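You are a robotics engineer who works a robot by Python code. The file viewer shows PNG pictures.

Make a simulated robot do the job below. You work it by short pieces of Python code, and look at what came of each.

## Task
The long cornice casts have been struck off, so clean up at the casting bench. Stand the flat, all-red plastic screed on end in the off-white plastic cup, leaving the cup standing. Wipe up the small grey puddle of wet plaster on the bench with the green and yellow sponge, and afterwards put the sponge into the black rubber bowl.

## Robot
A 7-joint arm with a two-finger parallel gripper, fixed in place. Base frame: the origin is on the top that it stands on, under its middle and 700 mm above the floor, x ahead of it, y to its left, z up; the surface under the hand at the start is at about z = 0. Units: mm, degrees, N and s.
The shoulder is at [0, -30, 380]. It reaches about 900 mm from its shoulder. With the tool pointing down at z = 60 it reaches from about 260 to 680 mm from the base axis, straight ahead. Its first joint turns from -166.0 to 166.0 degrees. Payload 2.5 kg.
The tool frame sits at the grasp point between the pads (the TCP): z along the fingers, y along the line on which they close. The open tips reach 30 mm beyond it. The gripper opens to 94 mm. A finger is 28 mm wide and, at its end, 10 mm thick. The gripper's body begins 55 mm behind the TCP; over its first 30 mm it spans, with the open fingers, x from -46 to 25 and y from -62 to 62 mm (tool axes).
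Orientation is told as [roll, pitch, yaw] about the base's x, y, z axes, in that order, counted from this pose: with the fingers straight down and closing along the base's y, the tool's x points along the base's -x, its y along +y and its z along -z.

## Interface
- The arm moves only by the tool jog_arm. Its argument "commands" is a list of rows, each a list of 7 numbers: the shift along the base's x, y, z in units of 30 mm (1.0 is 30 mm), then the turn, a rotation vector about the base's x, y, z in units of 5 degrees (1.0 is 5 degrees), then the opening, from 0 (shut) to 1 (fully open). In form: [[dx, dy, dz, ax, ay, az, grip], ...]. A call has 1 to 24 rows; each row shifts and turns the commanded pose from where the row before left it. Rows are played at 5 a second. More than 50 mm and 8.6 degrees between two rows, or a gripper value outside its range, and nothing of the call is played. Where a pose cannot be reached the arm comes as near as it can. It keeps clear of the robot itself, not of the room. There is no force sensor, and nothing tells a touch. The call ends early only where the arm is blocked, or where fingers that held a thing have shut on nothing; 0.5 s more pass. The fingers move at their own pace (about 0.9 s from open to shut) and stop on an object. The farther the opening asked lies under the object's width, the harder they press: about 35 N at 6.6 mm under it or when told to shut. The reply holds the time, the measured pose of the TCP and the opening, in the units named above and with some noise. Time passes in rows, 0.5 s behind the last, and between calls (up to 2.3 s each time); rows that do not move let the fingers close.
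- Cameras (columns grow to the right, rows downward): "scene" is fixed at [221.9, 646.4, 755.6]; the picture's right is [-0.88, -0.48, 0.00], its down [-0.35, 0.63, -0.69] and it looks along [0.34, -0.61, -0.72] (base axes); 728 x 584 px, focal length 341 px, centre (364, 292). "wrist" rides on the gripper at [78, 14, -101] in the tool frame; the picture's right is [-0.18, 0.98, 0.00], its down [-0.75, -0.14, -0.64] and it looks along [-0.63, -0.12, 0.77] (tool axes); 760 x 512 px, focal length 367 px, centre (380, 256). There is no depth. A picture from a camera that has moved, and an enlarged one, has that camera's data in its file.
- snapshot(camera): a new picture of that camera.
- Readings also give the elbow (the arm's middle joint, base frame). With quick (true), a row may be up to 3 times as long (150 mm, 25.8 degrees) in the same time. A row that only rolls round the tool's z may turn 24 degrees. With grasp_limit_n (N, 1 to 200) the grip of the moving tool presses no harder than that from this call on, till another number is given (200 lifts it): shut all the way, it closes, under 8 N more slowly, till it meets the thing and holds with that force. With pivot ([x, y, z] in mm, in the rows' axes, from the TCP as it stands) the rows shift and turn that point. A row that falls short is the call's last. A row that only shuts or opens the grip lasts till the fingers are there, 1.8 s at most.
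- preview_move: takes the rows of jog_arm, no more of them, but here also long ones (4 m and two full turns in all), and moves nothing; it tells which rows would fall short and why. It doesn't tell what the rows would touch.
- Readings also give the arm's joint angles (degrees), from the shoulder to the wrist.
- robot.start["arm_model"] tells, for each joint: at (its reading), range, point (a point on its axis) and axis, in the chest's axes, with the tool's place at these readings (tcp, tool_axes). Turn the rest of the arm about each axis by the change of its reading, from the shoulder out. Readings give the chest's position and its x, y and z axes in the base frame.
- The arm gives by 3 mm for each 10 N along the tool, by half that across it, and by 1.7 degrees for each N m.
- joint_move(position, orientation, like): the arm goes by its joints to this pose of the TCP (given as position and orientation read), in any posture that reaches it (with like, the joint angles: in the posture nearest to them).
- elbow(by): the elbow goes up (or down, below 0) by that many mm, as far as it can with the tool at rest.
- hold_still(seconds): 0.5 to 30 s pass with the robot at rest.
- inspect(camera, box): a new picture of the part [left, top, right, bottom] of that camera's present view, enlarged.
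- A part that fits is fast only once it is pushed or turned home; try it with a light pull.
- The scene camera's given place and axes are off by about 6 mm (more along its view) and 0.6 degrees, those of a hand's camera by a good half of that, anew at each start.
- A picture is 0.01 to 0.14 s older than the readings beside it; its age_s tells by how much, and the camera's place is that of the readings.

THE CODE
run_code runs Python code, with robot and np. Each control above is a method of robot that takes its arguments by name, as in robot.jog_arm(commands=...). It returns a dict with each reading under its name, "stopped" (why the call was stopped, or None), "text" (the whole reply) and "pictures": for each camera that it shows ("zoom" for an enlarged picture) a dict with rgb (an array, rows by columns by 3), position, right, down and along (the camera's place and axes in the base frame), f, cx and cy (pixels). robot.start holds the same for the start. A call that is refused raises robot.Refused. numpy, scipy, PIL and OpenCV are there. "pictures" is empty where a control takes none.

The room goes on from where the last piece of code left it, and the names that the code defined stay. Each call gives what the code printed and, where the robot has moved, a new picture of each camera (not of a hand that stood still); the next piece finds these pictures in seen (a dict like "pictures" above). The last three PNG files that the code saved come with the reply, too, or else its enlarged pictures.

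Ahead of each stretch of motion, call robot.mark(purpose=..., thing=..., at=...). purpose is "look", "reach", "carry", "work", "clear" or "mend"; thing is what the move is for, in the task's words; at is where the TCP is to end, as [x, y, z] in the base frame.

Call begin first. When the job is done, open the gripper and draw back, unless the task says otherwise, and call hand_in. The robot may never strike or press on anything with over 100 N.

Request:
begin()

```text
The code runs in /workdir/runs/start0.
t: 0.0
position: [506.0, -103.9, 333.7]
orientation: [0.0, 0.0, 0.0]
opening: 93.9
joint angles: [8.5, 30.3, 0.4, 91.6, -0.2, 58.1, -8.1]
elbow: [213.0, -63.3, 676.9]
chest position: [-0.4, -0.3, 380.2]
chest axes: [[1.0, 0.0, 0.0], [0.0, 1.0, 0.0], [0.0, 0.0, 1.0]]
at 0 s; pictures: scene, wrist
```

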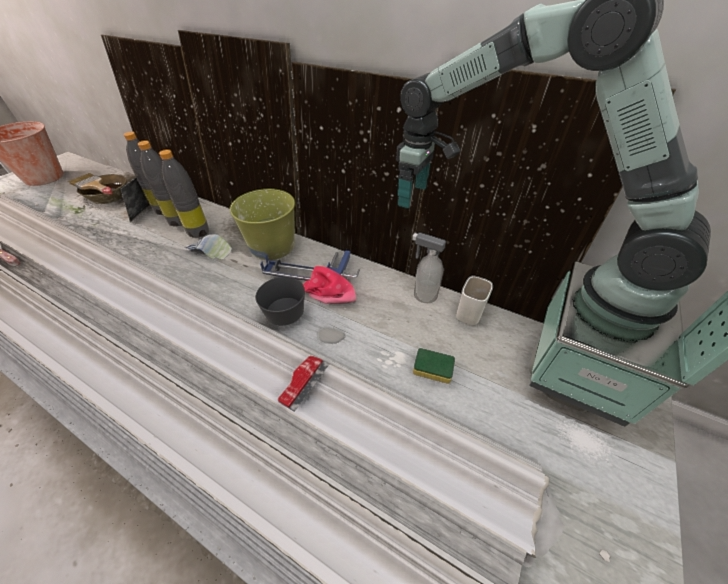

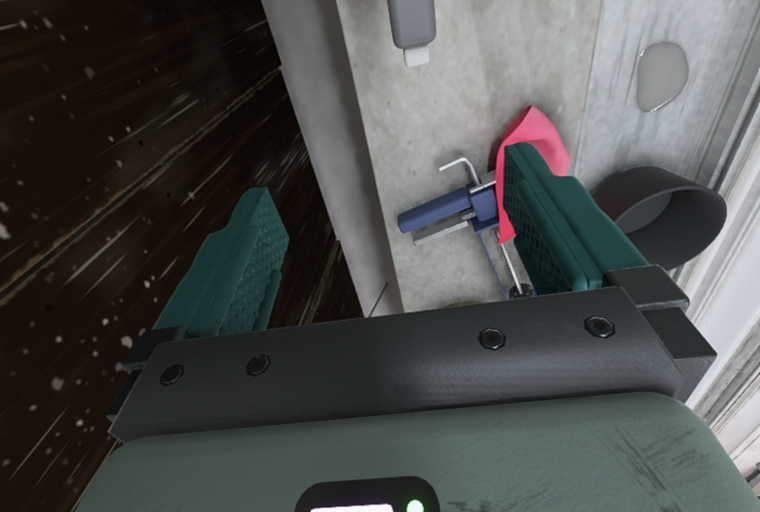

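```python
import numpy as np, json
from PIL import Image
print(robot.start.keys())
print(robot.start['arm_model'])
for k,v in robot.start['pictures'].items():
    print(k,{a:b for a,b in v.items() if a!='rgb'})
r1=robot.inspect(camera='scene',box=[250,335,360,425])
r2=robot.inspect(camera='scene',box=[400,250,520,346])
r3=robot.inspect(camera='scene',box=[240,260,480,420])
for r in (r1,r2,r3):
    print({a:b for a,b in r['pictures']['zoom'].items() if a!='rgb'}, r['pictures']['zoom']['rgb'].shape)
```

```text
dict_keys(['stopped', 'text', 't', 'position', 'orientation', 'opening', 'joint angles', 'elbow', 'chest position', 'chest axes', 'pictures', 'arm_model'])
{'at': [8.54, 30.27, 0.37, 91.62, -0.23, 58.11, -8.1], 'range': [[-164.0, 164.0], [-84.0, 118.0], [-147.0, 147.0], [2.0, 147.0], [-164.0, 164.0], [-115.0, 115.0], [-172.0, 172.0]], 'point': [[0.0, -30.0, -110.0], [0.0, -30.0, 0.0], [54.7, -38.2, 94.8], [214.2, -61.9, 297.1], [320.9, -77.2, 273.9], [506.3, -103.6, 157.4], [506.3, -103.6, 87.4]], 'axis': [[0.0, 0.0, -1.0], [0.1485, 0.9889, 0.0], [0.4985, -0.0749, 0.8636], [0.1429, 0.9897, 0.0033], [0.8406, -0.1196, -0.5283], [0.1409, 0.99, 0.0], [0.0, 0.0, -1.0]], 'slides': [False, False, False, False, False, False, False], 'tcp': [506.3, -103.6, -47.6], 'tool_axes': [[-1.0, 0.0, 0.0], [0.0, 1.0, 0.0], [0.0, 0.0, -1.0]]}
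scene {'position': array([221.9, 646.4, 755.6]), 'right': array([-0.8752, -0.4837,  0.    ]), 'down': array([-0.348 ,  0.6298, -0.6945]), 'along': array([ 0.3359, -0.6078, -0.7195]), 'f': 341.2, 'cx': 364.0, 'cy': 292.0, 'age_s': 0.068}
wrist {'position': array([429.5, -86.6, 431.6]), 'right': array([ 1.845e-01,  9.828e-01, -1.000e-04]), 'down': array([ 0.7539, -0.1414,  0.6416]), 'along': array([ 0.6305, -0.1185, -0.7671]), 'f': 366.9, 'cx': 380.0, 'cy': 256.0, 'age_s': 0.07}
{'position': array([221.9, 646.4, 755.6]), 'right': array([-0.8752, -0.4837,  0.    ]), 'down': array([-0.348 ,  0.6298, -0.6945]), 'along': array([ 0.3359, -0.6078, -0.7195]), 'f': 2214.0, 'cx': 746.8, 'cy': -279.0, 'age_s': 0.068} (584, 728, 3)
{'position': array([221.9, 646.4, 755.6]), 'right': array([-0.8752, -0.4837,  0.    ]), 'down': array([-0.348 ,  0.6298, -0.6945]), 'along': array([ 0.3359, -0.6078, -0.7195]), 'f': 2069.9, 'cx': -218.4, 'cy': 255.6, 'age_s': 0.068} (584, 728, 3)
{'position': array([221.9, 646.4, 755.6]), 'right': array([-0.8752, -0.4837,  0.    ]), 'down': array([-0.348 ,  0.6298, -0.6945]), 'along': array([ 0.3359, -0.6078, -0.7195]), 'f': 1035.0, 'cx': 376.1, 'cy': 146.4, 'age_s': 0.068} (584, 728, 3)
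at 0 s; pictures: 002_zoom.png, 003_zoom.png, 004_zoom.png
```

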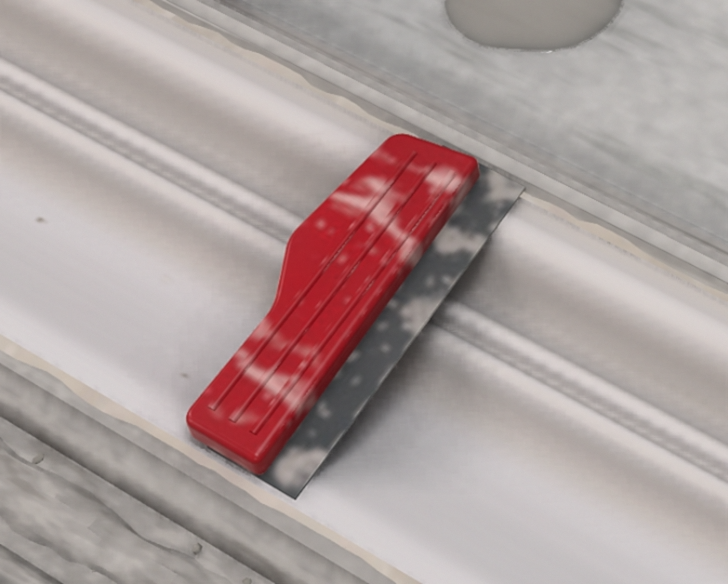

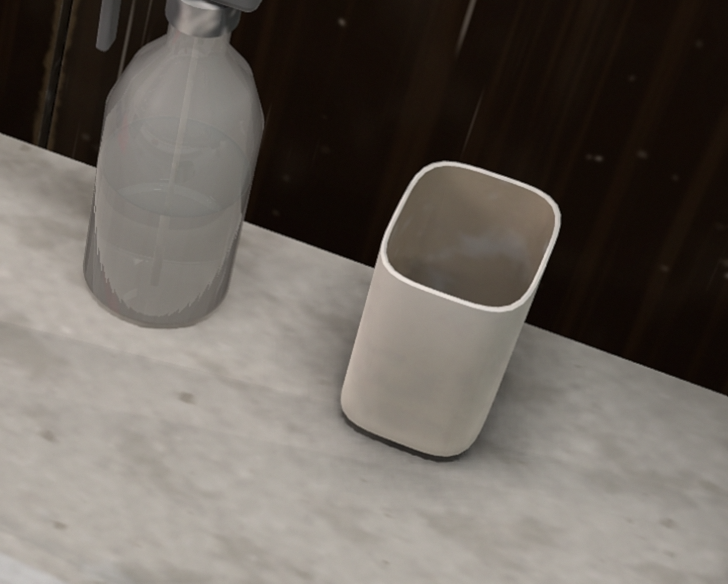

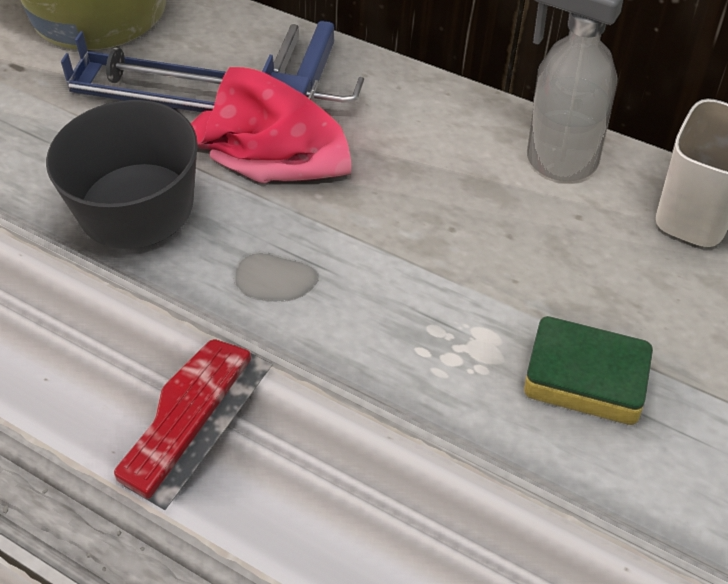

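```python
r1=robot.inspect(camera='scene',box=[0,215,100,295])
r2=robot.inspect(camera='scene',box=[40,140,190,260])
r3=robot.inspect(camera='scene',box=[170,180,370,340])
```

```text
at 0 s; pictures: 005_zoom.png, 006_zoom.png, 007_zoom.png
```

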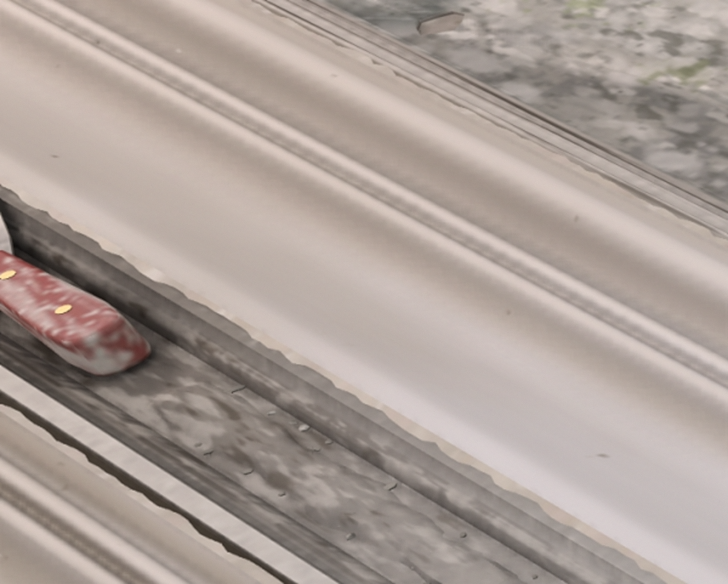

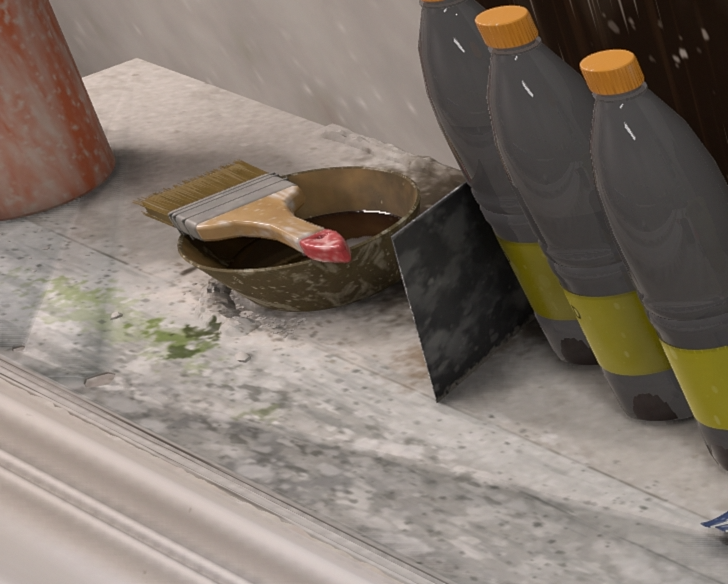

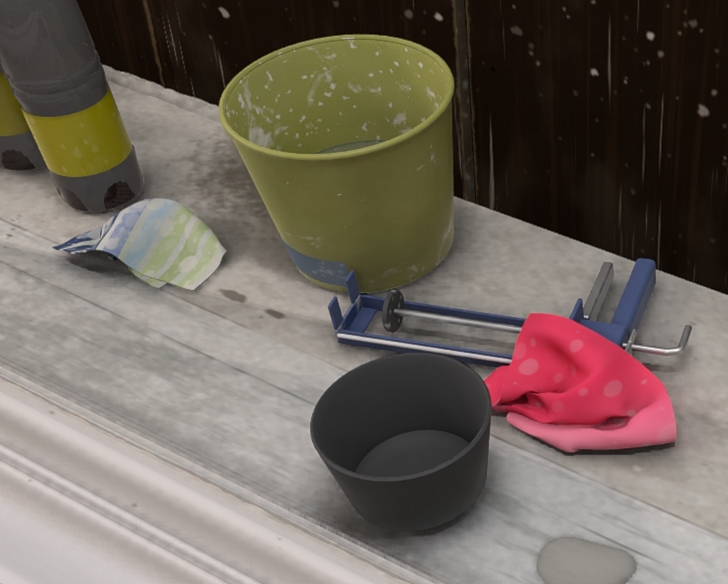

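```python
r1=robot.inspect(camera='scene',box=[270,375,320,415])
r2=robot.inspect(camera='scene',box=[290,345,340,385])
r3=robot.inspect(camera='scene',box=[450,330,728,584])
```

```text
at 0 s; pictures: 008_zoom.png, 009_zoom.png, 010_zoom.png
```

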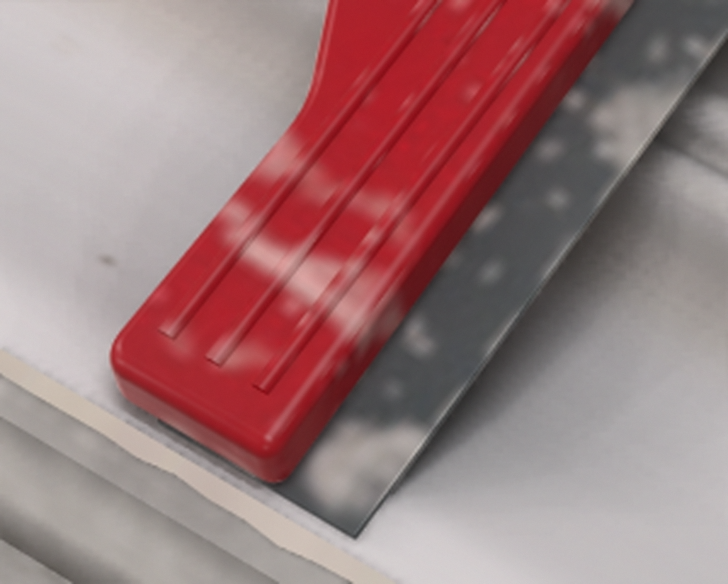

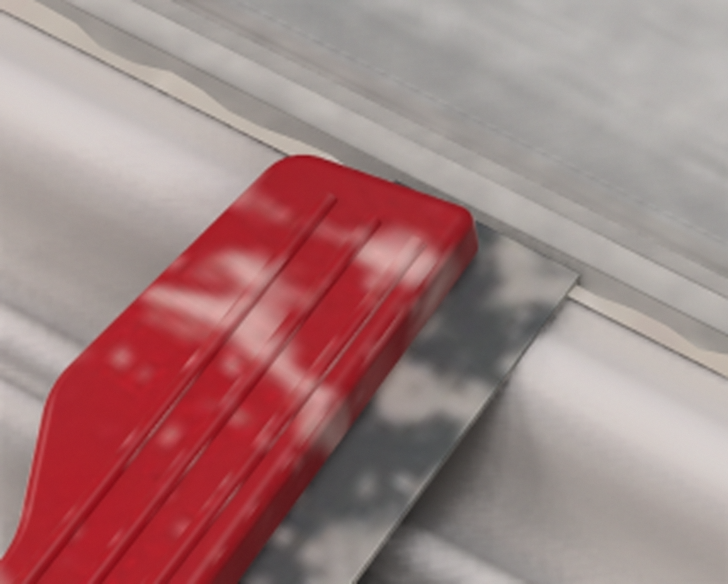

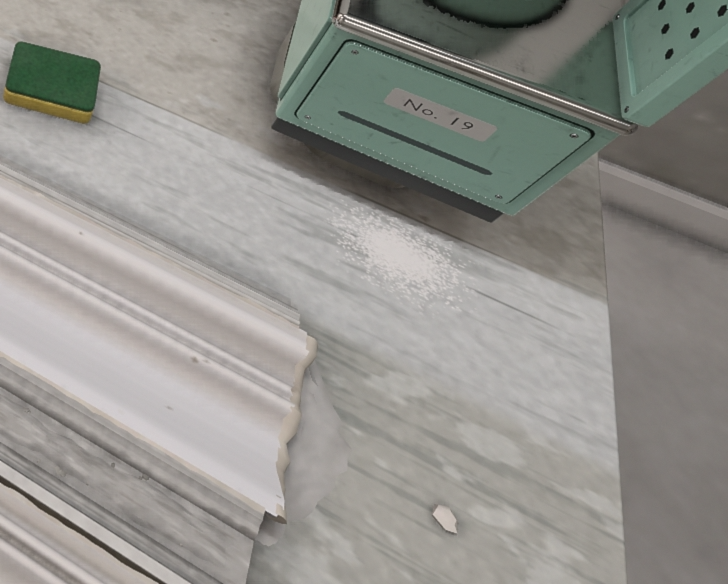

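```python
def ray(p,u,v):
    d=np.array(p['along'])+np.array(p['right'])*(u-p['cx'])/p['f']+np.array(p['down'])*(v-p['cy'])/p['f']
    return np.array(p['position'],float),d/np.linalg.norm(d)
def onz(p,u,v,z=0):
    o,d=ray(p,u,v); return o+d*(z-o[2])/d[2]
def proj(p,X):
    d=np.array(X,float)-p['position']; z=d@p['along']
    return np.array([p['cx']+p['f']*(d@p['right'])/z,p['cy']+p['f']*(d@p['down'])/z])
def tri(*obs):
    A=np.zeros((3,3));b=np.zeros(3);rs=[]
    for p,u,v in obs:
        o,d=ray(p,u,v);M=np.eye(3)-np.outer(d,d);A+=M;b+=M@o;rs.append((o,M))
    X=np.linalg.solve(A,b)
    return X.round(1),[round(float(np.linalg.norm(M@(X-o))),1) for o,M in rs]
np.set_printoptions(suppress=True,precision=1)
S=robot.start['pictures']['scene'];W0=robot.start['pictures']['wrist']
Zs=robot.inspect(camera='scene',box=[250,335,360,425])['pictures']['zoom']
Zc=robot.inspect(camera='scene',box=[400,250,520,346])['pictures']['zoom']
Zm=robot.inspect(camera='scene',box=[240,260,480,420])['pictures']['zoom']
print('puddle',tri((Zm,276,277),(W0,662,76)), onz(Zm,276,277), onz(W0,662,76))
print('gun rod tip',tri((Zm,361,79),(W0,440,169)))
print('gun handle tip',tri((Zm,326,25),(W0,400,222)))
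print('cloth',tri((Zm,351,173),(W0,531,106)))
for z in (0,20,40,60):
    print(z,'plate',[onz(Zs,u,v,z) for u,v in [(525,190),(297,498),(197,447),(415,139)]])
    print(z,'red',[onz(Zs,u,v,z+10) for u,v in [(478,158),(262,462),(186,420),(395,132),(288,242),(275,303)]])
print('sponge top',[onz(Zm,u,v,28) for u,v in [(543,316),(654,341),(643,408),(526,378)]])
print('sponge bottom',[onz(Zm,u,v,0) for u,v in [(524,397),(637,424)]])
print('cup base',[onz(Zc,u,v,0) for u,v in [(342,415),(380,444),(440,461),(470,453)]])
for z in (90,100,110,120):
    print(z,'cup top',[onz(Zc,u,v,z) for u,v in [(432,162),(555,200),(520,308),(383,266)]])
Zw=robot.inspect(camera='wrist',box=[380,0,760,300])['pictures']['zoom']
```

```text
puddle (array([582.9, 193.7,  -1.3]), [7.1, 7.1]) [574.5 195.6  -0. ] [590.  195.1   0. ]
gun rod tip (array([634.1, -53.5,  23.8]), [8.1, 8.1])
gun handle tip (array([ 707.6, -112. ,   22.6]), [3.5, 3.5])
cloth (array([585.6,  54.2,   5. ]), [8.4, 8.4])
0 plate [array([526.9, 275. ,   0. ]), array([529.1, 420.1,  -0. ]), array([572.2, 422.1,   0. ]), array([578.4, 276.5,   0. ])]
0 red [array([547. , 276.7,  10. ]), array([543.9, 418.4,  10. ]), array([577.5, 418.9,  10. ]), array([582.5, 282.6,  10. ]), array([589.6, 342.9,  10. ]), array([578.1, 366.1,  10. ])]
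20 plate [array([518.9, 284.9,  20. ]), array([520.9, 426.1,  20. ]), array([562.9, 428.1,  20. ]), array([569. , 286.3,  20. ])]
20 red [array([538.3, 286.6,  30. ]), array([535.2, 424.5,  30. ]), array([568., 425.,  30.]), array([572.9, 292.3,  30. ]), array([579.7, 351.1,  30. ]), array([568.5, 373.6,  30. ])]
40 plate [array([510.8, 294.7,  40. ]), array([512.8, 432.1,  40. ]), array([553.6, 434. ,  40. ]), array([559.6, 296.1,  40. ])]
40 red [array([529.5, 296.5,  50. ]), array([526.6, 430.6,  50. ]), array([558.4, 431.1,  50. ]), array([563.2, 302.1,  50. ]), array([569.8, 359.2,  50. ]), array([559. , 381.1,  50. ])]
60 plate [array([502.7, 304.5,  60. ]), array([504.7, 438.1,  60. ]), array([544.4, 439.9,  60. ]), array([550.1, 305.9,  60. ])]
60 red [array([520.8, 306.4,  70. ]), array([518. , 436.7,  70. ]), array([548.9, 437.2,  70. ]), array([553.5, 311.8,  70. ]), array([560. , 367.4,  70. ]), array([549.4, 388.6,  70. ])]
sponge top [array([342.2, 137.7,  28. ]), array([252.3, 116.4,  28. ]), array([240. , 180.3,  28. ]), array([331.1, 199.9,  28. ])]
sponge bottom [array([329.6, 200. ,   0. ]), array([240.2, 178.6,   0. ])]
cup base [array([292.4, -28.3,   0. ]), array([271.3, -20. ,  -0. ]), array([243.9, -23.7,   0. ]), array([233.1, -35. ,  -0. ])]
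90 cup top [array([ 296. , -116.1,   90. ]), array([ 239.2, -118.5,   90. ]), array([235.3, -43.9,  90. ]), array([295.4, -39.6,  90. ])]
100 cup top [array([ 294.9, -104.6,  100. ]), array([ 239., -107.,  100.]), array([235.1, -33.5, 100. ]), array([294.3, -29.3, 100. ])]
110 cup top [array([293.8, -93.2, 110. ]), array([238.7, -95.6, 110. ]), array([234.9, -23.1, 110. ]), array([293.2, -19. , 110. ])]
120 cup top [array([292.7, -81.7, 120. ]), array([238.4, -84.1, 120. ]), array([234.7, -12.8, 120. ]), array([292.1,  -8.7, 120. ])]
at 0 s; pictures: 012_zoom.png, 013_zoom.png, 014_zoom.png
```

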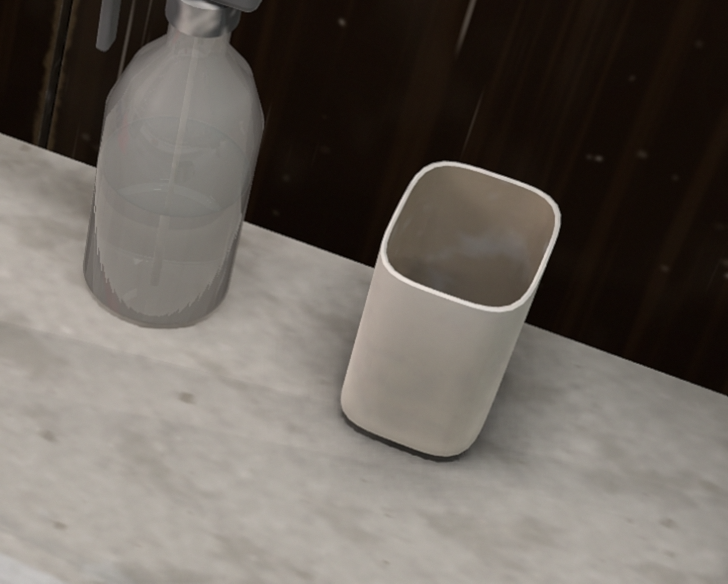

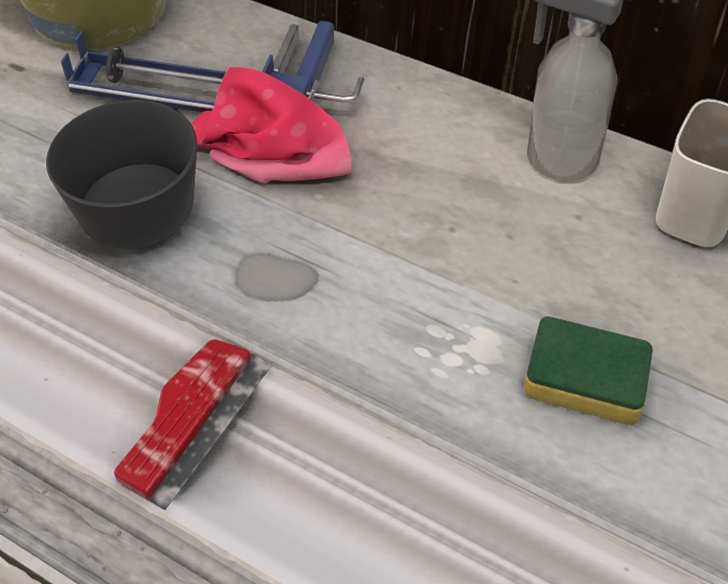

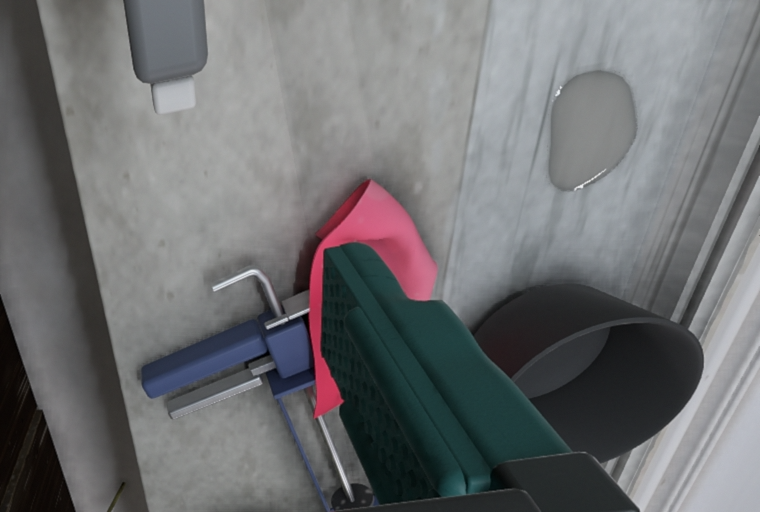

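```python
import cv2
from scipy.spatial.transform import Rotation as Rot
R0=np.diag([-1.,1,-1])
def Rtool(o): return Rot.from_euler('xyz',o,degrees=True).as_matrix()@R0
SZ={'scene':(728,584),'wrist':(760,512)}
def hires(cam,k=4):
    w,h=SZ[cam]; base=robot.snapshot(camera=cam); p=dict(base['pictures'][cam])
    im=np.zeros((h*k,w*k,3),np.uint8)
    for i in range(k):
        for j in range(k):
            z=robot.inspect(camera=cam,box=[j*w//k,i*h//k,(j+1)*w//k,(i+1)*h//k])['pictures']['zoom']
            if i==0 and j==0: p['f']=z['f'];p['cx']=z['cx'];p['cy']=z['cy']
            im[i*h:(i+1)*h,j*w:(j+1)*w]=z['rgb']
    p['rgb']=im
    return p,base
HS0,b=hires('scene');HW0,b=hires('wrist')
print(b['text']); print(HS0['f'],HS0['cx'],HS0['cy'],HW0['f'],HW0['cx'],HW0['cy'])
def crop(p,box,name,s=1,marks=()):
    l,t,r,b=box; im=cv2.resize(p['rgb'][t:b,l:r],None,fx=s,fy=s,interpolation=cv2.INTER_CUBIC if s>=1 else cv2.INTER_AREA).copy()
    q=dict(p);q['f']=p['f']*s;q['cx']=(p['cx']-l)*s;q['cy']=(p['cy']-t)*s;q['rgb']=im.copy()
    for X in marks:
        u,v=proj(q,X); cv2.drawMarker(im,(int(round(u-.5)),int(round(v-.5))),(255,255,0),cv2.MARKER_CROSS,10,1)
    Image.fromarray(im).save(name); return q
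T=np.array(robot.start['position'])
G0=crop(HS0,(1560,560,1860,860),'g0.png',3,[T+[0,47,-30],T+[0,-47,-30],T+[0,57,-30],T+[14,47,0],T+[-14,47,0],T+[-25,62,55],T+[46,62,55],HW0['position']])
F0=crop(HW0,(0,0,3040,2048),'w0.png',0.5,[T+[0,47,-30],T+[0,-47,-30],T+[14,47,0],T+[-14,47,0],T+[14,-47,0],T+[-14,-47,0]])
F1=crop(HS0,(900,800,2200,1800),'s0.png',1)
```

```text
taken
1364.8 1456.0 1168.0 1467.4 1520.0 1024.0
at 0 s; pictures: g0.png, w0.png, s0.png
```

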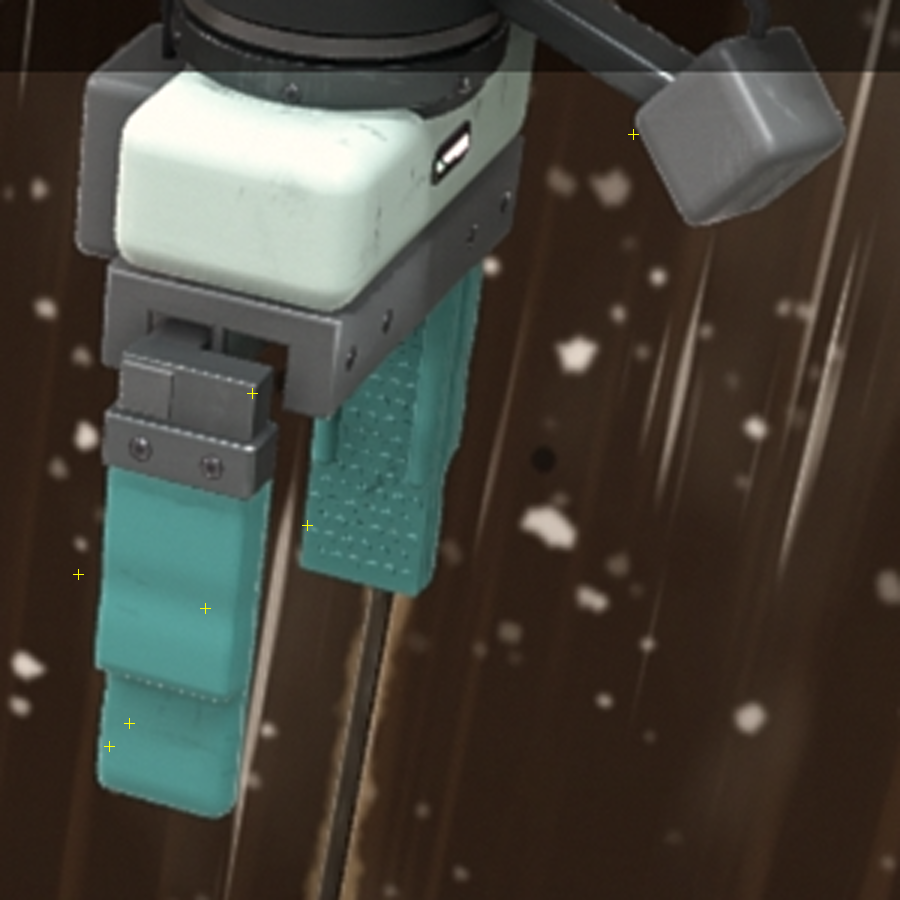

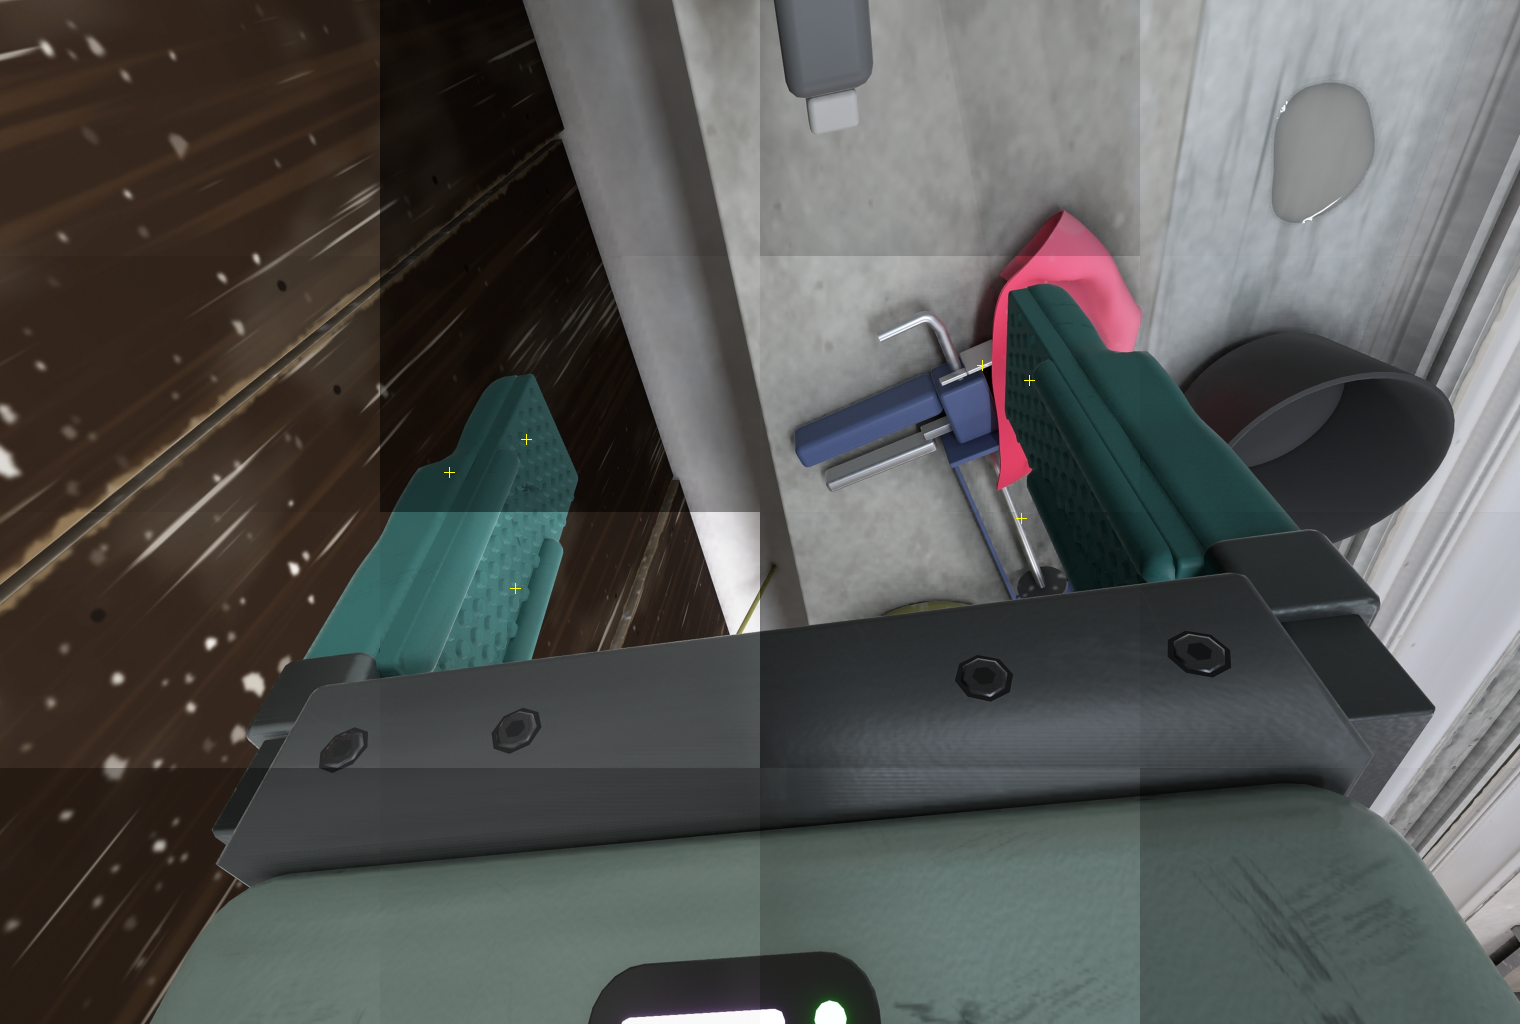

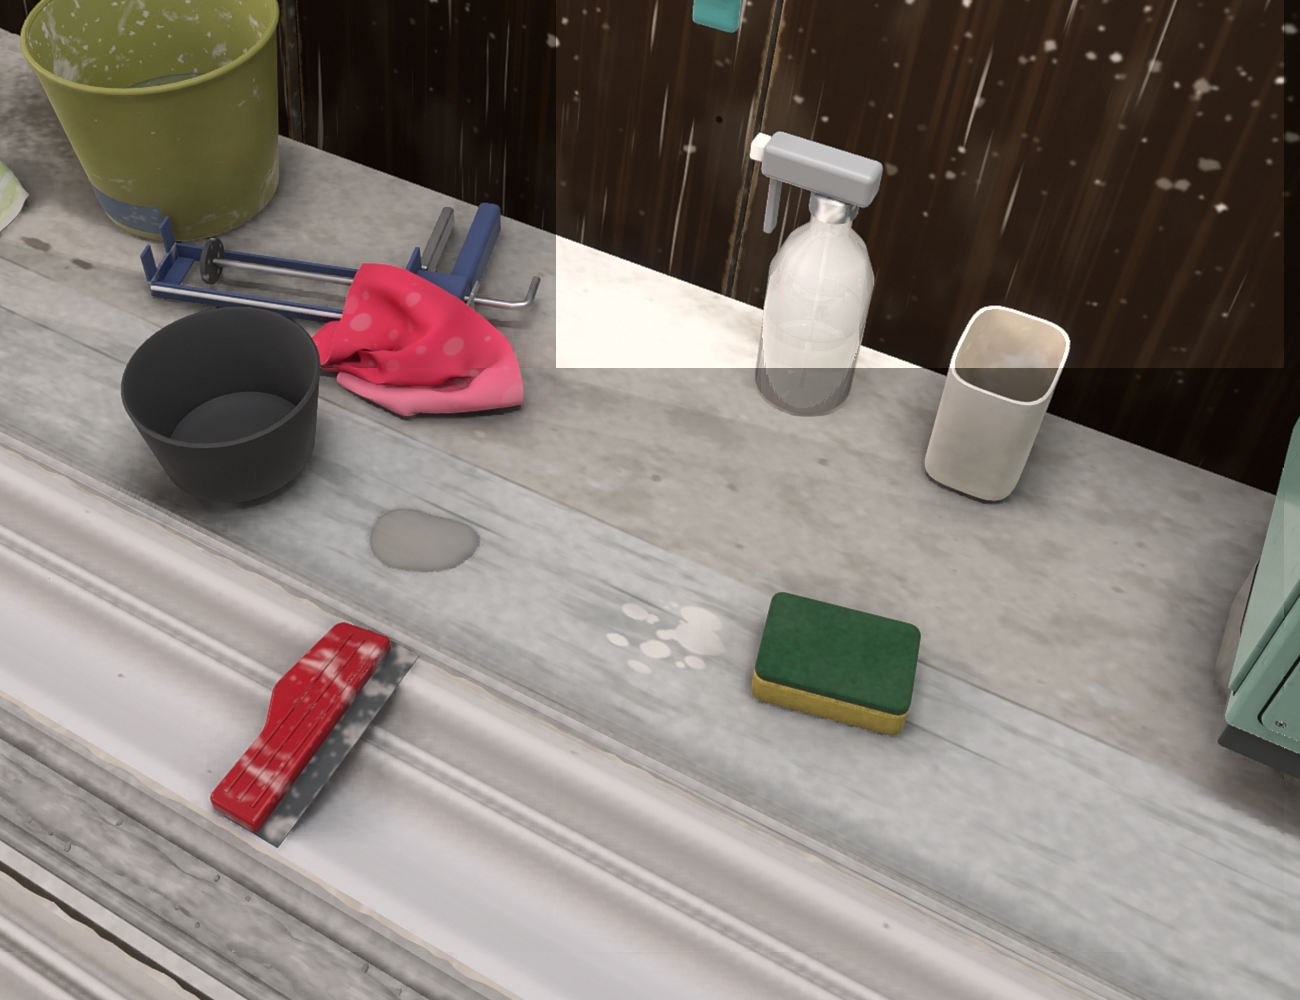

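```python
from scipy.spatial.transform import Slerp
from scipy.interpolate import CubicSpline, PchipInterpolator
cmd={'p':np.array(robot.start['position'],float),'R':Rot.from_euler('xyz',robot.start['orientation'],degrees=True),'g':1.0}
def E(o): return o if isinstance(o,Rot) else Rot.from_euler('xyz',o,degrees=True)
def plan(wps,vmax=38,wmax=7.5,nmin=3,start=None,ease=True):
    """wps: list of (pos, ori, grip); a smooth path through them"""
    st=start or cmd
    P=[st['p']]+[np.array(w[0],float) for w in wps]; Rs=[st['R']]+[E(w[1]) for w in wps]; G=[st['g']]+[w[2] for w in wps]
    s=[0]
    for i in range(len(wps)):
        s.append(s[-1]+max(np.linalg.norm(P[i+1]-P[i])/vmax,np.degrees((Rs[i+1]*Rs[i].inv()).magnitude())/wmax,1e-3))
    fp=PchipInterpolator(s,np.array(P)); fr=Slerp(s,Rot.concatenate(Rs))
    n=max(nmin,int(np.ceil(s[-1]+(1.8 if ease else 0))))
    while True:
        w=np.ones(n)
        if ease:
            for i in range(n): w[i]=min(1,0.38*(i+1),0.36*(n-i))
        t=np.clip(np.cumsum(w)/w.sum()*s[-1],0,s[-1])
        rows=[];p=P[0];R=Rs[0]
        for ti in t:
            p2=fp(ti);R2=fr(ti)
            rows.append(list((p2-p)/30)+list(np.degrees((R2*R.inv()).as_rotvec())/5)+[float(np.interp(ti,s,G))]);p=p2;R=R2
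        a=np.array(rows)
        if np.linalg.norm(a[:,:3],axis=1).max()*30<49 and np.linalg.norm(a[:,3:6],axis=1).max()*5<8.5: break
        n+=1
    return [[float(x) for x in r] for r in rows],{'p':P[-1],'R':Rs[-1],'g':G[-1]}
def go(wps,extra=None,**kw):
    rows,end=plan(wps,**kw)
    for i in range(0,len(rows),24):
        r=robot.jog_arm(commands=rows[i:i+24],**(extra or {}))
        if r['stopped']: print('STOPPED',r['stopped']);print(r['text']);return r
    cmd.update(end); print(len(rows),'rows');print(r['text']); return r
A=([528,140,300],[0,0,58],1.0)
rows,_=plan([A,([548,295,170],[0,0,90],0.8),([550,305,75],[0,0,90],0.8)])
print(len(rows)); print(robot.preview_move(commands=rows[:24])['text'])
robot.mark(purpose='reach',thing='flat, all-red plastic screed',at=[550,305,75])
r=go([A])
HW1,b=hires('wrist');HS1,b=hires('scene');P1=r
F=crop(HW1,(0,0,3040,2048),'w1.png',0.5)
```

```text
18
every row is in reach
10 rows
t: 2.5
position: [528.2, 140.4, 298.8]
orientation: [-0.1, 0.0, 58.3]
opening: 93.9
joint angles: [-8.1, 39.7, 15.4, 82.7, -11.5, 59.1, -32.1]
elbow: [257.0, 17.7, 638.6]
joints allow a turn about the tool's z of: [250.0, -170.0]
chest position: [-0.4, -0.3, 380.2]
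chest axes: [[1.0, 0.0, 0.0], [0.0, 1.0, 0.0], [0.0, 0.0, 1.0]]
at 2 s; pictures: scene, wrist, w1.png
```

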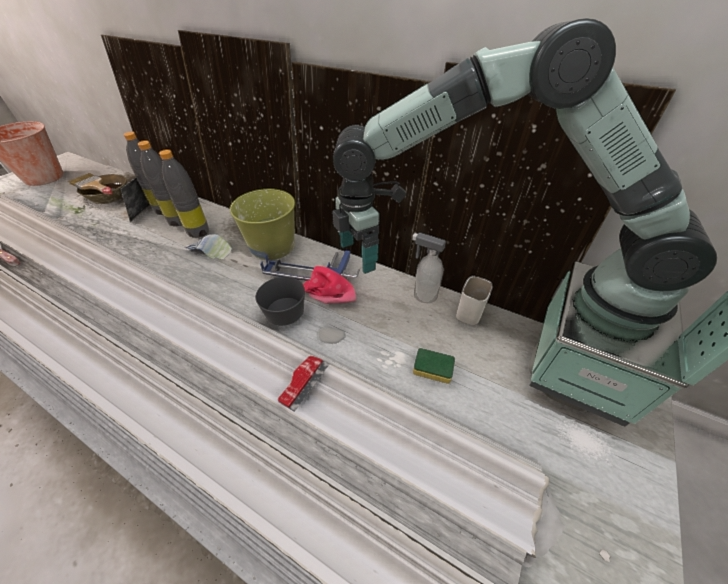

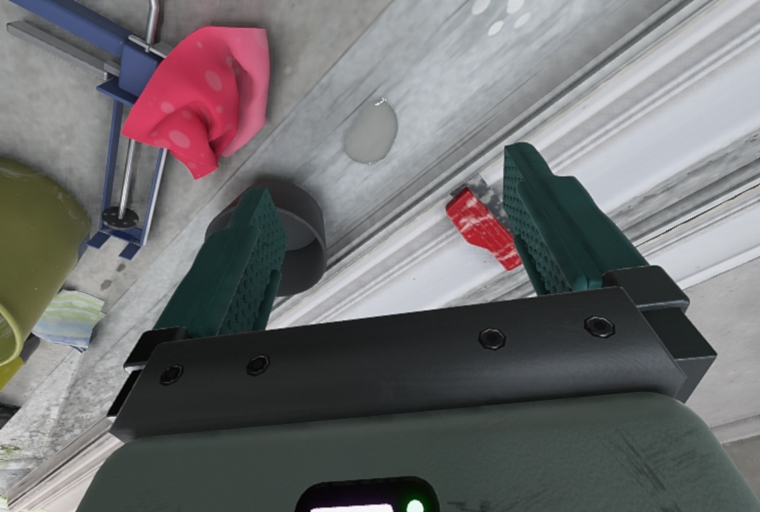

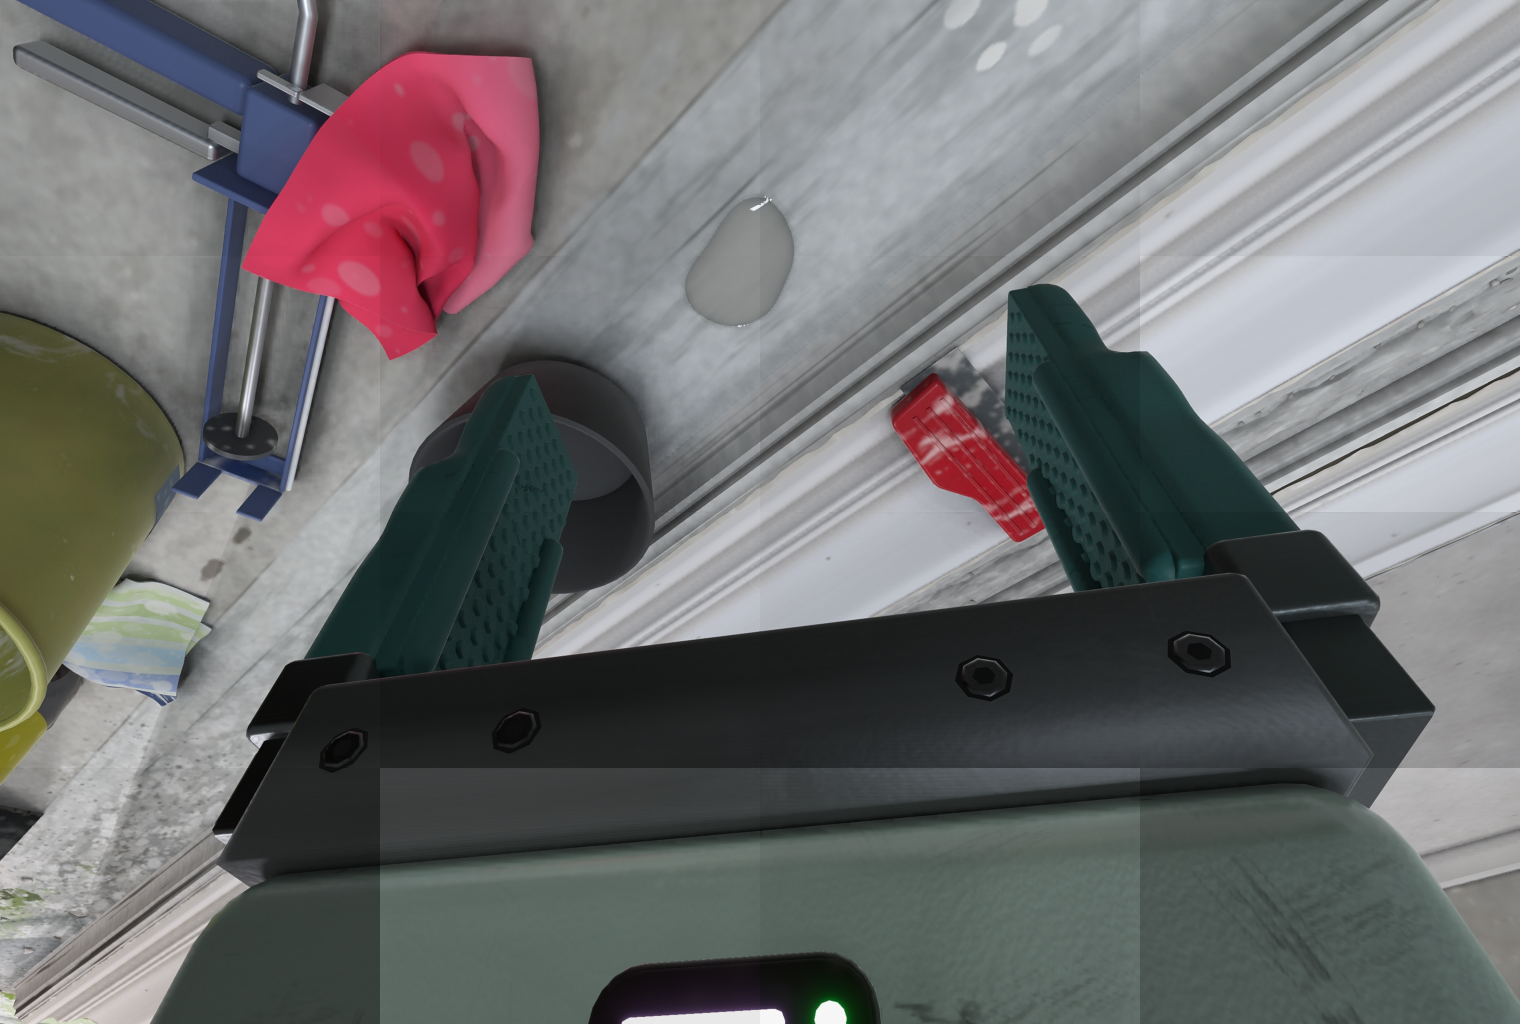

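```python
Z1=robot.inspect(camera='wrist',box=[410,165,570,273])['pictures']['zoom']
Image.fromarray(Z1['rgb']).save('z1.png')
def tp(r,loc): return np.array(r['position'])+Rtool(r['orientation'])@np.array(loc,float)
G1=crop(HS1,(1300,780,1640,1120),'g1.png',3,[tp(P1,l) for l in [(14,47,30),(-14,47,30),(14,-47,30),(-14,-47,30)]])
Fw1=F
print(tri((Fw1,958,346),(Zs,525,190)))
```

```text
(array([517.4, 292.4,  34.3]), [4.2, 4.2])
at 2 s; pictures: z1.png, g1.png
```

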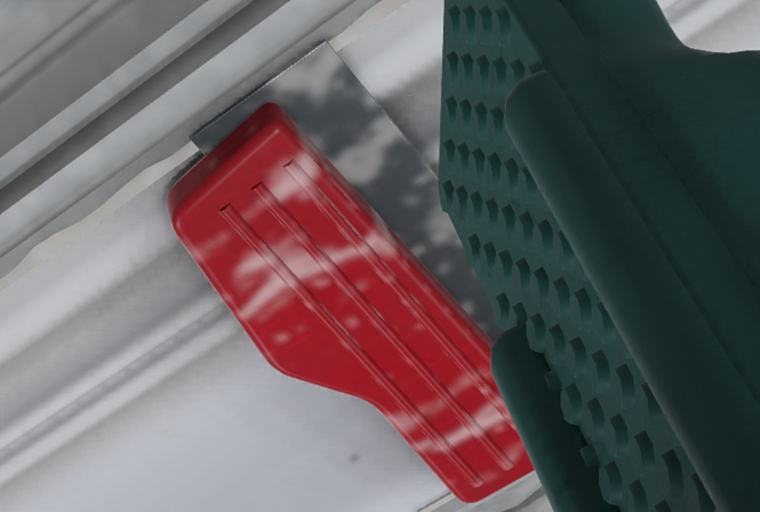

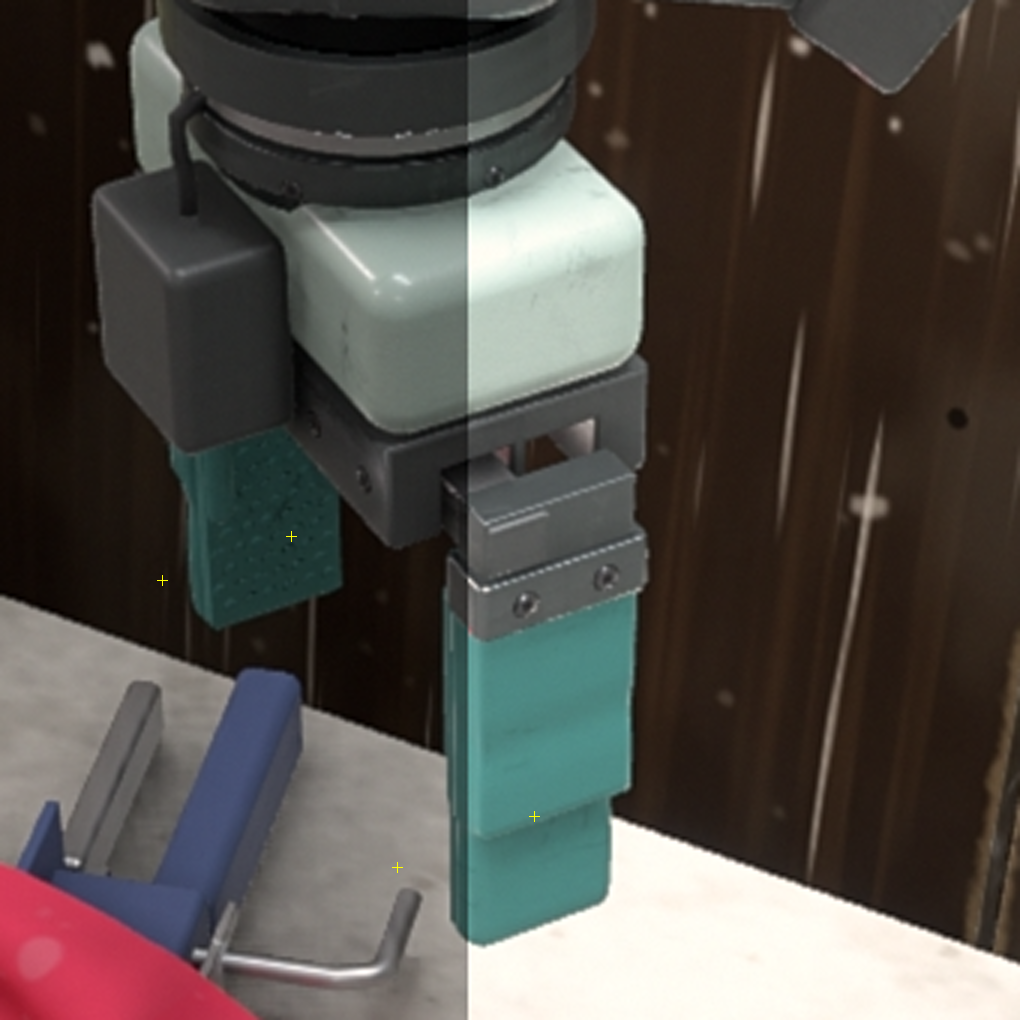

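```python
from scipy.optimize import least_squares
# camera mount (nominal) from the start
def camR(p): return np.array([p['right'],p['down'],p['along']]).T
Rt0=Rtool(robot.start['orientation']);Mp=Rt0.T@(W0['position']-np.array(robot.start['position']));MR=Rt0.T@camR(W0)
print(Mp,Rtool(P1['orientation']).T@(P1['pictures']['wrist']['position']-np.array(P1['position'])) if P1['pictures'] else None)
def isS(p): return np.linalg.norm(np.array(p['position'])-S['position'])<1
CAL=np.zeros(12)
def cor(p,c=None):
    c=CAL if c is None else c
    e=c[:6] if isS(p) else c[6:12]
    R=camR(p);q=dict(p);q['position']=np.array(p['position'])+R@e[:3]
    R2=R@Rot.from_rotvec(np.radians(e[3:])).as_matrix()
    q['right'],q['down'],q['along']=R2.T; return q
P0=robot.start
toolobs=[ # name, pic, reading, u,v
('a',G0,P0,300,567),('b',G0,P0,418,597),('a',G1,P1,218,629),('b',G1,P1,342,587),
('b',F0,P0,532,374),('a',F0,P0,578,478),('c',F0,P0,1009,290),('d',F0,P0,1005,418),
('s1',G0,P0,140,448),('s2',G0,P0,211,467),('s1',G1,P1,526,604),('s2',G1,P1,606,578),
('t1',G0,P0,350,357),('t2',G0,P0,387,321),('t3',G0,P0,472,233),('t4',G0,P0,505,202),
('t1',F0,P0,1199,653),('t2',F0,P0,984,677),('t3',F0,P0,516,730),('t4',F0,P0,343,749)]
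def toolpts(k):
    w,zt,sx,sy,sz,tx,ty1,ty2,tz=k
    return {'a':(-w,-47,zt),'b':(w,-47,zt),'c':(w,47,zt),'d':(-w,47,zt),'s1':(-sx,sy,sz),'s2':(sx,sy,sz),'t1':(tx,ty1,tz),'t2':(tx,ty2,tz),'t3':(tx,-ty2,tz),'t4':(tx,-ty1,tz)}
K0=np.array([13.7,30,8,66,-45,24,40,20,-65.])
world={
'sp1':[(F1,617,639),(Fw1,991,56)],'sp2':[(F1,640,667),(Fw1,1044,40)],
'cl1':[(F1,453,346),(Fw1,426,160)],'cl2':[(F1,360,321),(Fw1,359,278)],
'cl3':[(F1,522,404),(F0,1063,211),(Fw1,531,58)],'cl4':[(F1,360,265),(Fw1,243,268),(F0,998,490)],
'st1':[(F1,36,244),(Fw1,212,570)],'st2':[(F1,83,264),(Fw1,241,535)],
'co1':[(Zs,40,219),(Fw1,828,559)],'co2':[(Zs,185,376),(Z1,353,458)],
'pl1':[(Zs,525,190),(Z1,328,41)],'rod':[(F1,537,279),(F0,880,338)],
'rib1n':[(Zs,212,409),(Z1,478,486)],'rib2n':[(Zs,233,420),(Z1,510,467)],
'rib1f':[(Zs,417,152),(Z1,224,207)],'rib2f':[(Zs,436,161),(Z1,257,185)],
}
flat=['sp1','sp2','st1','st2']
def BA(verbose=True):
    global CAL,KK,WP
    names=list(world); X0=np.array([tri(*world[n])[0] for n in names])
    def res(x,show=False):
        c=x[:12];k=x[12:21];X=x[21:].reshape(-1,3);out=[]
        out+=list(c/np.array([6,6,9,.6,.6,.6,3.5,3.5,4,.4,.4,.4]))+[(k[0]-13.7)/.3,(k[1]-30)/.5]
        tpn=toolpts(k)
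        for n,p,r,u,v in toolobs:
            s=p['f']/350*0.4
            e=(proj(cor(p,c),tp(r,tpn[n]))-[u,v])/s;out+=list(e)
            if show and np.abs(e).max()>1.5:print(n,e)
        for n,Xi in zip(names,X):
            for p,u,v in world[n]:
                e=(proj(cor(p,c),Xi)-[u,v])/(p['f']/350*(0.3 if isS(p) else 0.6));out+=list(e)
                if show and np.abs(e).max()>1.5:print(n,e)
            if n in flat: out.append(Xi[2]/2)
        return np.array(out)
    s=least_squares(res,np.r_[CAL,K0,X0.ravel()],loss='soft_l1')
    CAL=s.x[:12];KK=s.x[12:21];WP=dict(zip(names,s.x[21:].reshape(-1,3)))
    print('rms',np.sqrt(np.mean(res(s.x,True)**2)));print(np.round(CAL,2).tolist(),KK)
    if verbose:
        for n in names: print(n,WP[n])
BA()
```

```text
[ 76.5  17.3 -97.9] None
a [ 0.3 -1.6]
b [-0.3 -1.6]
a [0.6 2.1]
d [-0.2 -4.7]
rms 0.6600295637537872
[-0.89, -2.83, -1.58, 0.47, -0.67, -0.02, -5.58, 1.76, -2.77, -0.21, -0.02, 0.05] [ 13.8  30.    7.5  62.6 -47.4  24.   38.7  21.2 -62.2]
sp1 [438.2 196.2  -0.9]
sp2 [416.3 207.4  -1.7]
cl1 [659.   44.5  31. ]
cl2 [740.4  51.4  24.9]
cl3 [595.5  51.5   6.4]
cl4 [767.2  10.6  40.3]
st1 [1056.3   88.6    0.8]
st2 [1003.1   88.1    0.8]
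co1 [689.9 382.6  20.2]
co2 [593.  410.5  32.1]
pl1 [526.4 290.7  39.7]
rod [644.9 -58.4  24.7]
rib1n [566.5 422.5  53.2]
rib2n [557.2 422.2  53.4]
rib1f [565.9 303.1  52.9]
rib2f [556.8 303.1  53.4]
at 2 s; pictures: none, as the robot has not moved
```

```python
toolobs=[t for t in toolobs if not (t[0]=='d')]
BA(False)
def ortho(p,x0,x1,y0,y1,z,s=5,name=None,grid=10,marks=()):
    # picture: right = +x, up = +y
    xs=np.arange(x0,x1,1/s);ys=np.arange(y1,y0,-1/s);X,Y=np.meshgrid(xs,ys)
    q=cor(p);D=np.stack([X,Y,np.full_like(X,z)],-1)-q['position'];zz=D@q['along']
    U=q['cx']+q['f']*(D@q['right'])/zz-.5;V=q['cy']+q['f']*(D@q['down'])/zz-.5
    im=cv2.remap(p['rgb'],U.astype('f4'),V.astype('f4'),cv2.INTER_CUBIC)
    if grid:
        ov=im.copy()
        for x in range(int(np.ceil(x0/grid)*grid),x1,grid):
            cv2.line(ov,(int((x-x0)*s),0),(int((x-x0)*s),im.shape[0]),(0,255,255),1)
        for y in range(int(np.ceil(y0/grid)*grid),y1,grid):
            cv2.line(ov,(0,int((y1-y)*s)),(im.shape[1],int((y1-y)*s)),(0,255,255),1)
        im=cv2.addWeighted(im,.75,ov,.25,0)
        for x in range(int(np.ceil(x0/grid/2)*grid*2),x1,grid*2): cv2.putText(im,str(x),(int((x-x0)*s),12),0,.4,(0,0,255),1)
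        for y in range(int(np.ceil(y0/grid/2)*grid*2),y1,grid*2): cv2.putText(im,str(y),(0,int((y1-y)*s)),0,.4,(0,0,255),1)
    for m in marks: cv2.drawMarker(im,(int((m[0]-x0)*s),int((y1-m[1])*s)),(255,255,0),cv2.MARKER_CROSS,10,1)
    if name: Image.fromarray(im).save(name)
    return im
Image.fromarray(np.hstack([ortho(Zs,510,600,280,445,52),ortho(Z1,510,600,280,445,52),ortho(Zs,510,600,280,445,40)])).save('o1.png')
Image.fromarray(np.hstack([ortho(Zc,220,330,-130,10,z) for z in (0,100,110)])).save('o2.png')
ortho(HS0,100,850,-200,450,0,1.6,'o3.png',50);
```

```text
b [-0.4 -1.6]
rms 0.4717445219589133
[-1.22, -3.03, -1.68, 0.46, -0.66, -0.02, -5.51, 2.04, -2.73, -0.18, -0.04, 0.07] [ 13.6  30.    7.5  62.5 -47.4  23.9  38.7  21.2 -62.4]
at 2 s; pictures: o1.png, o2.png, o3.png
```

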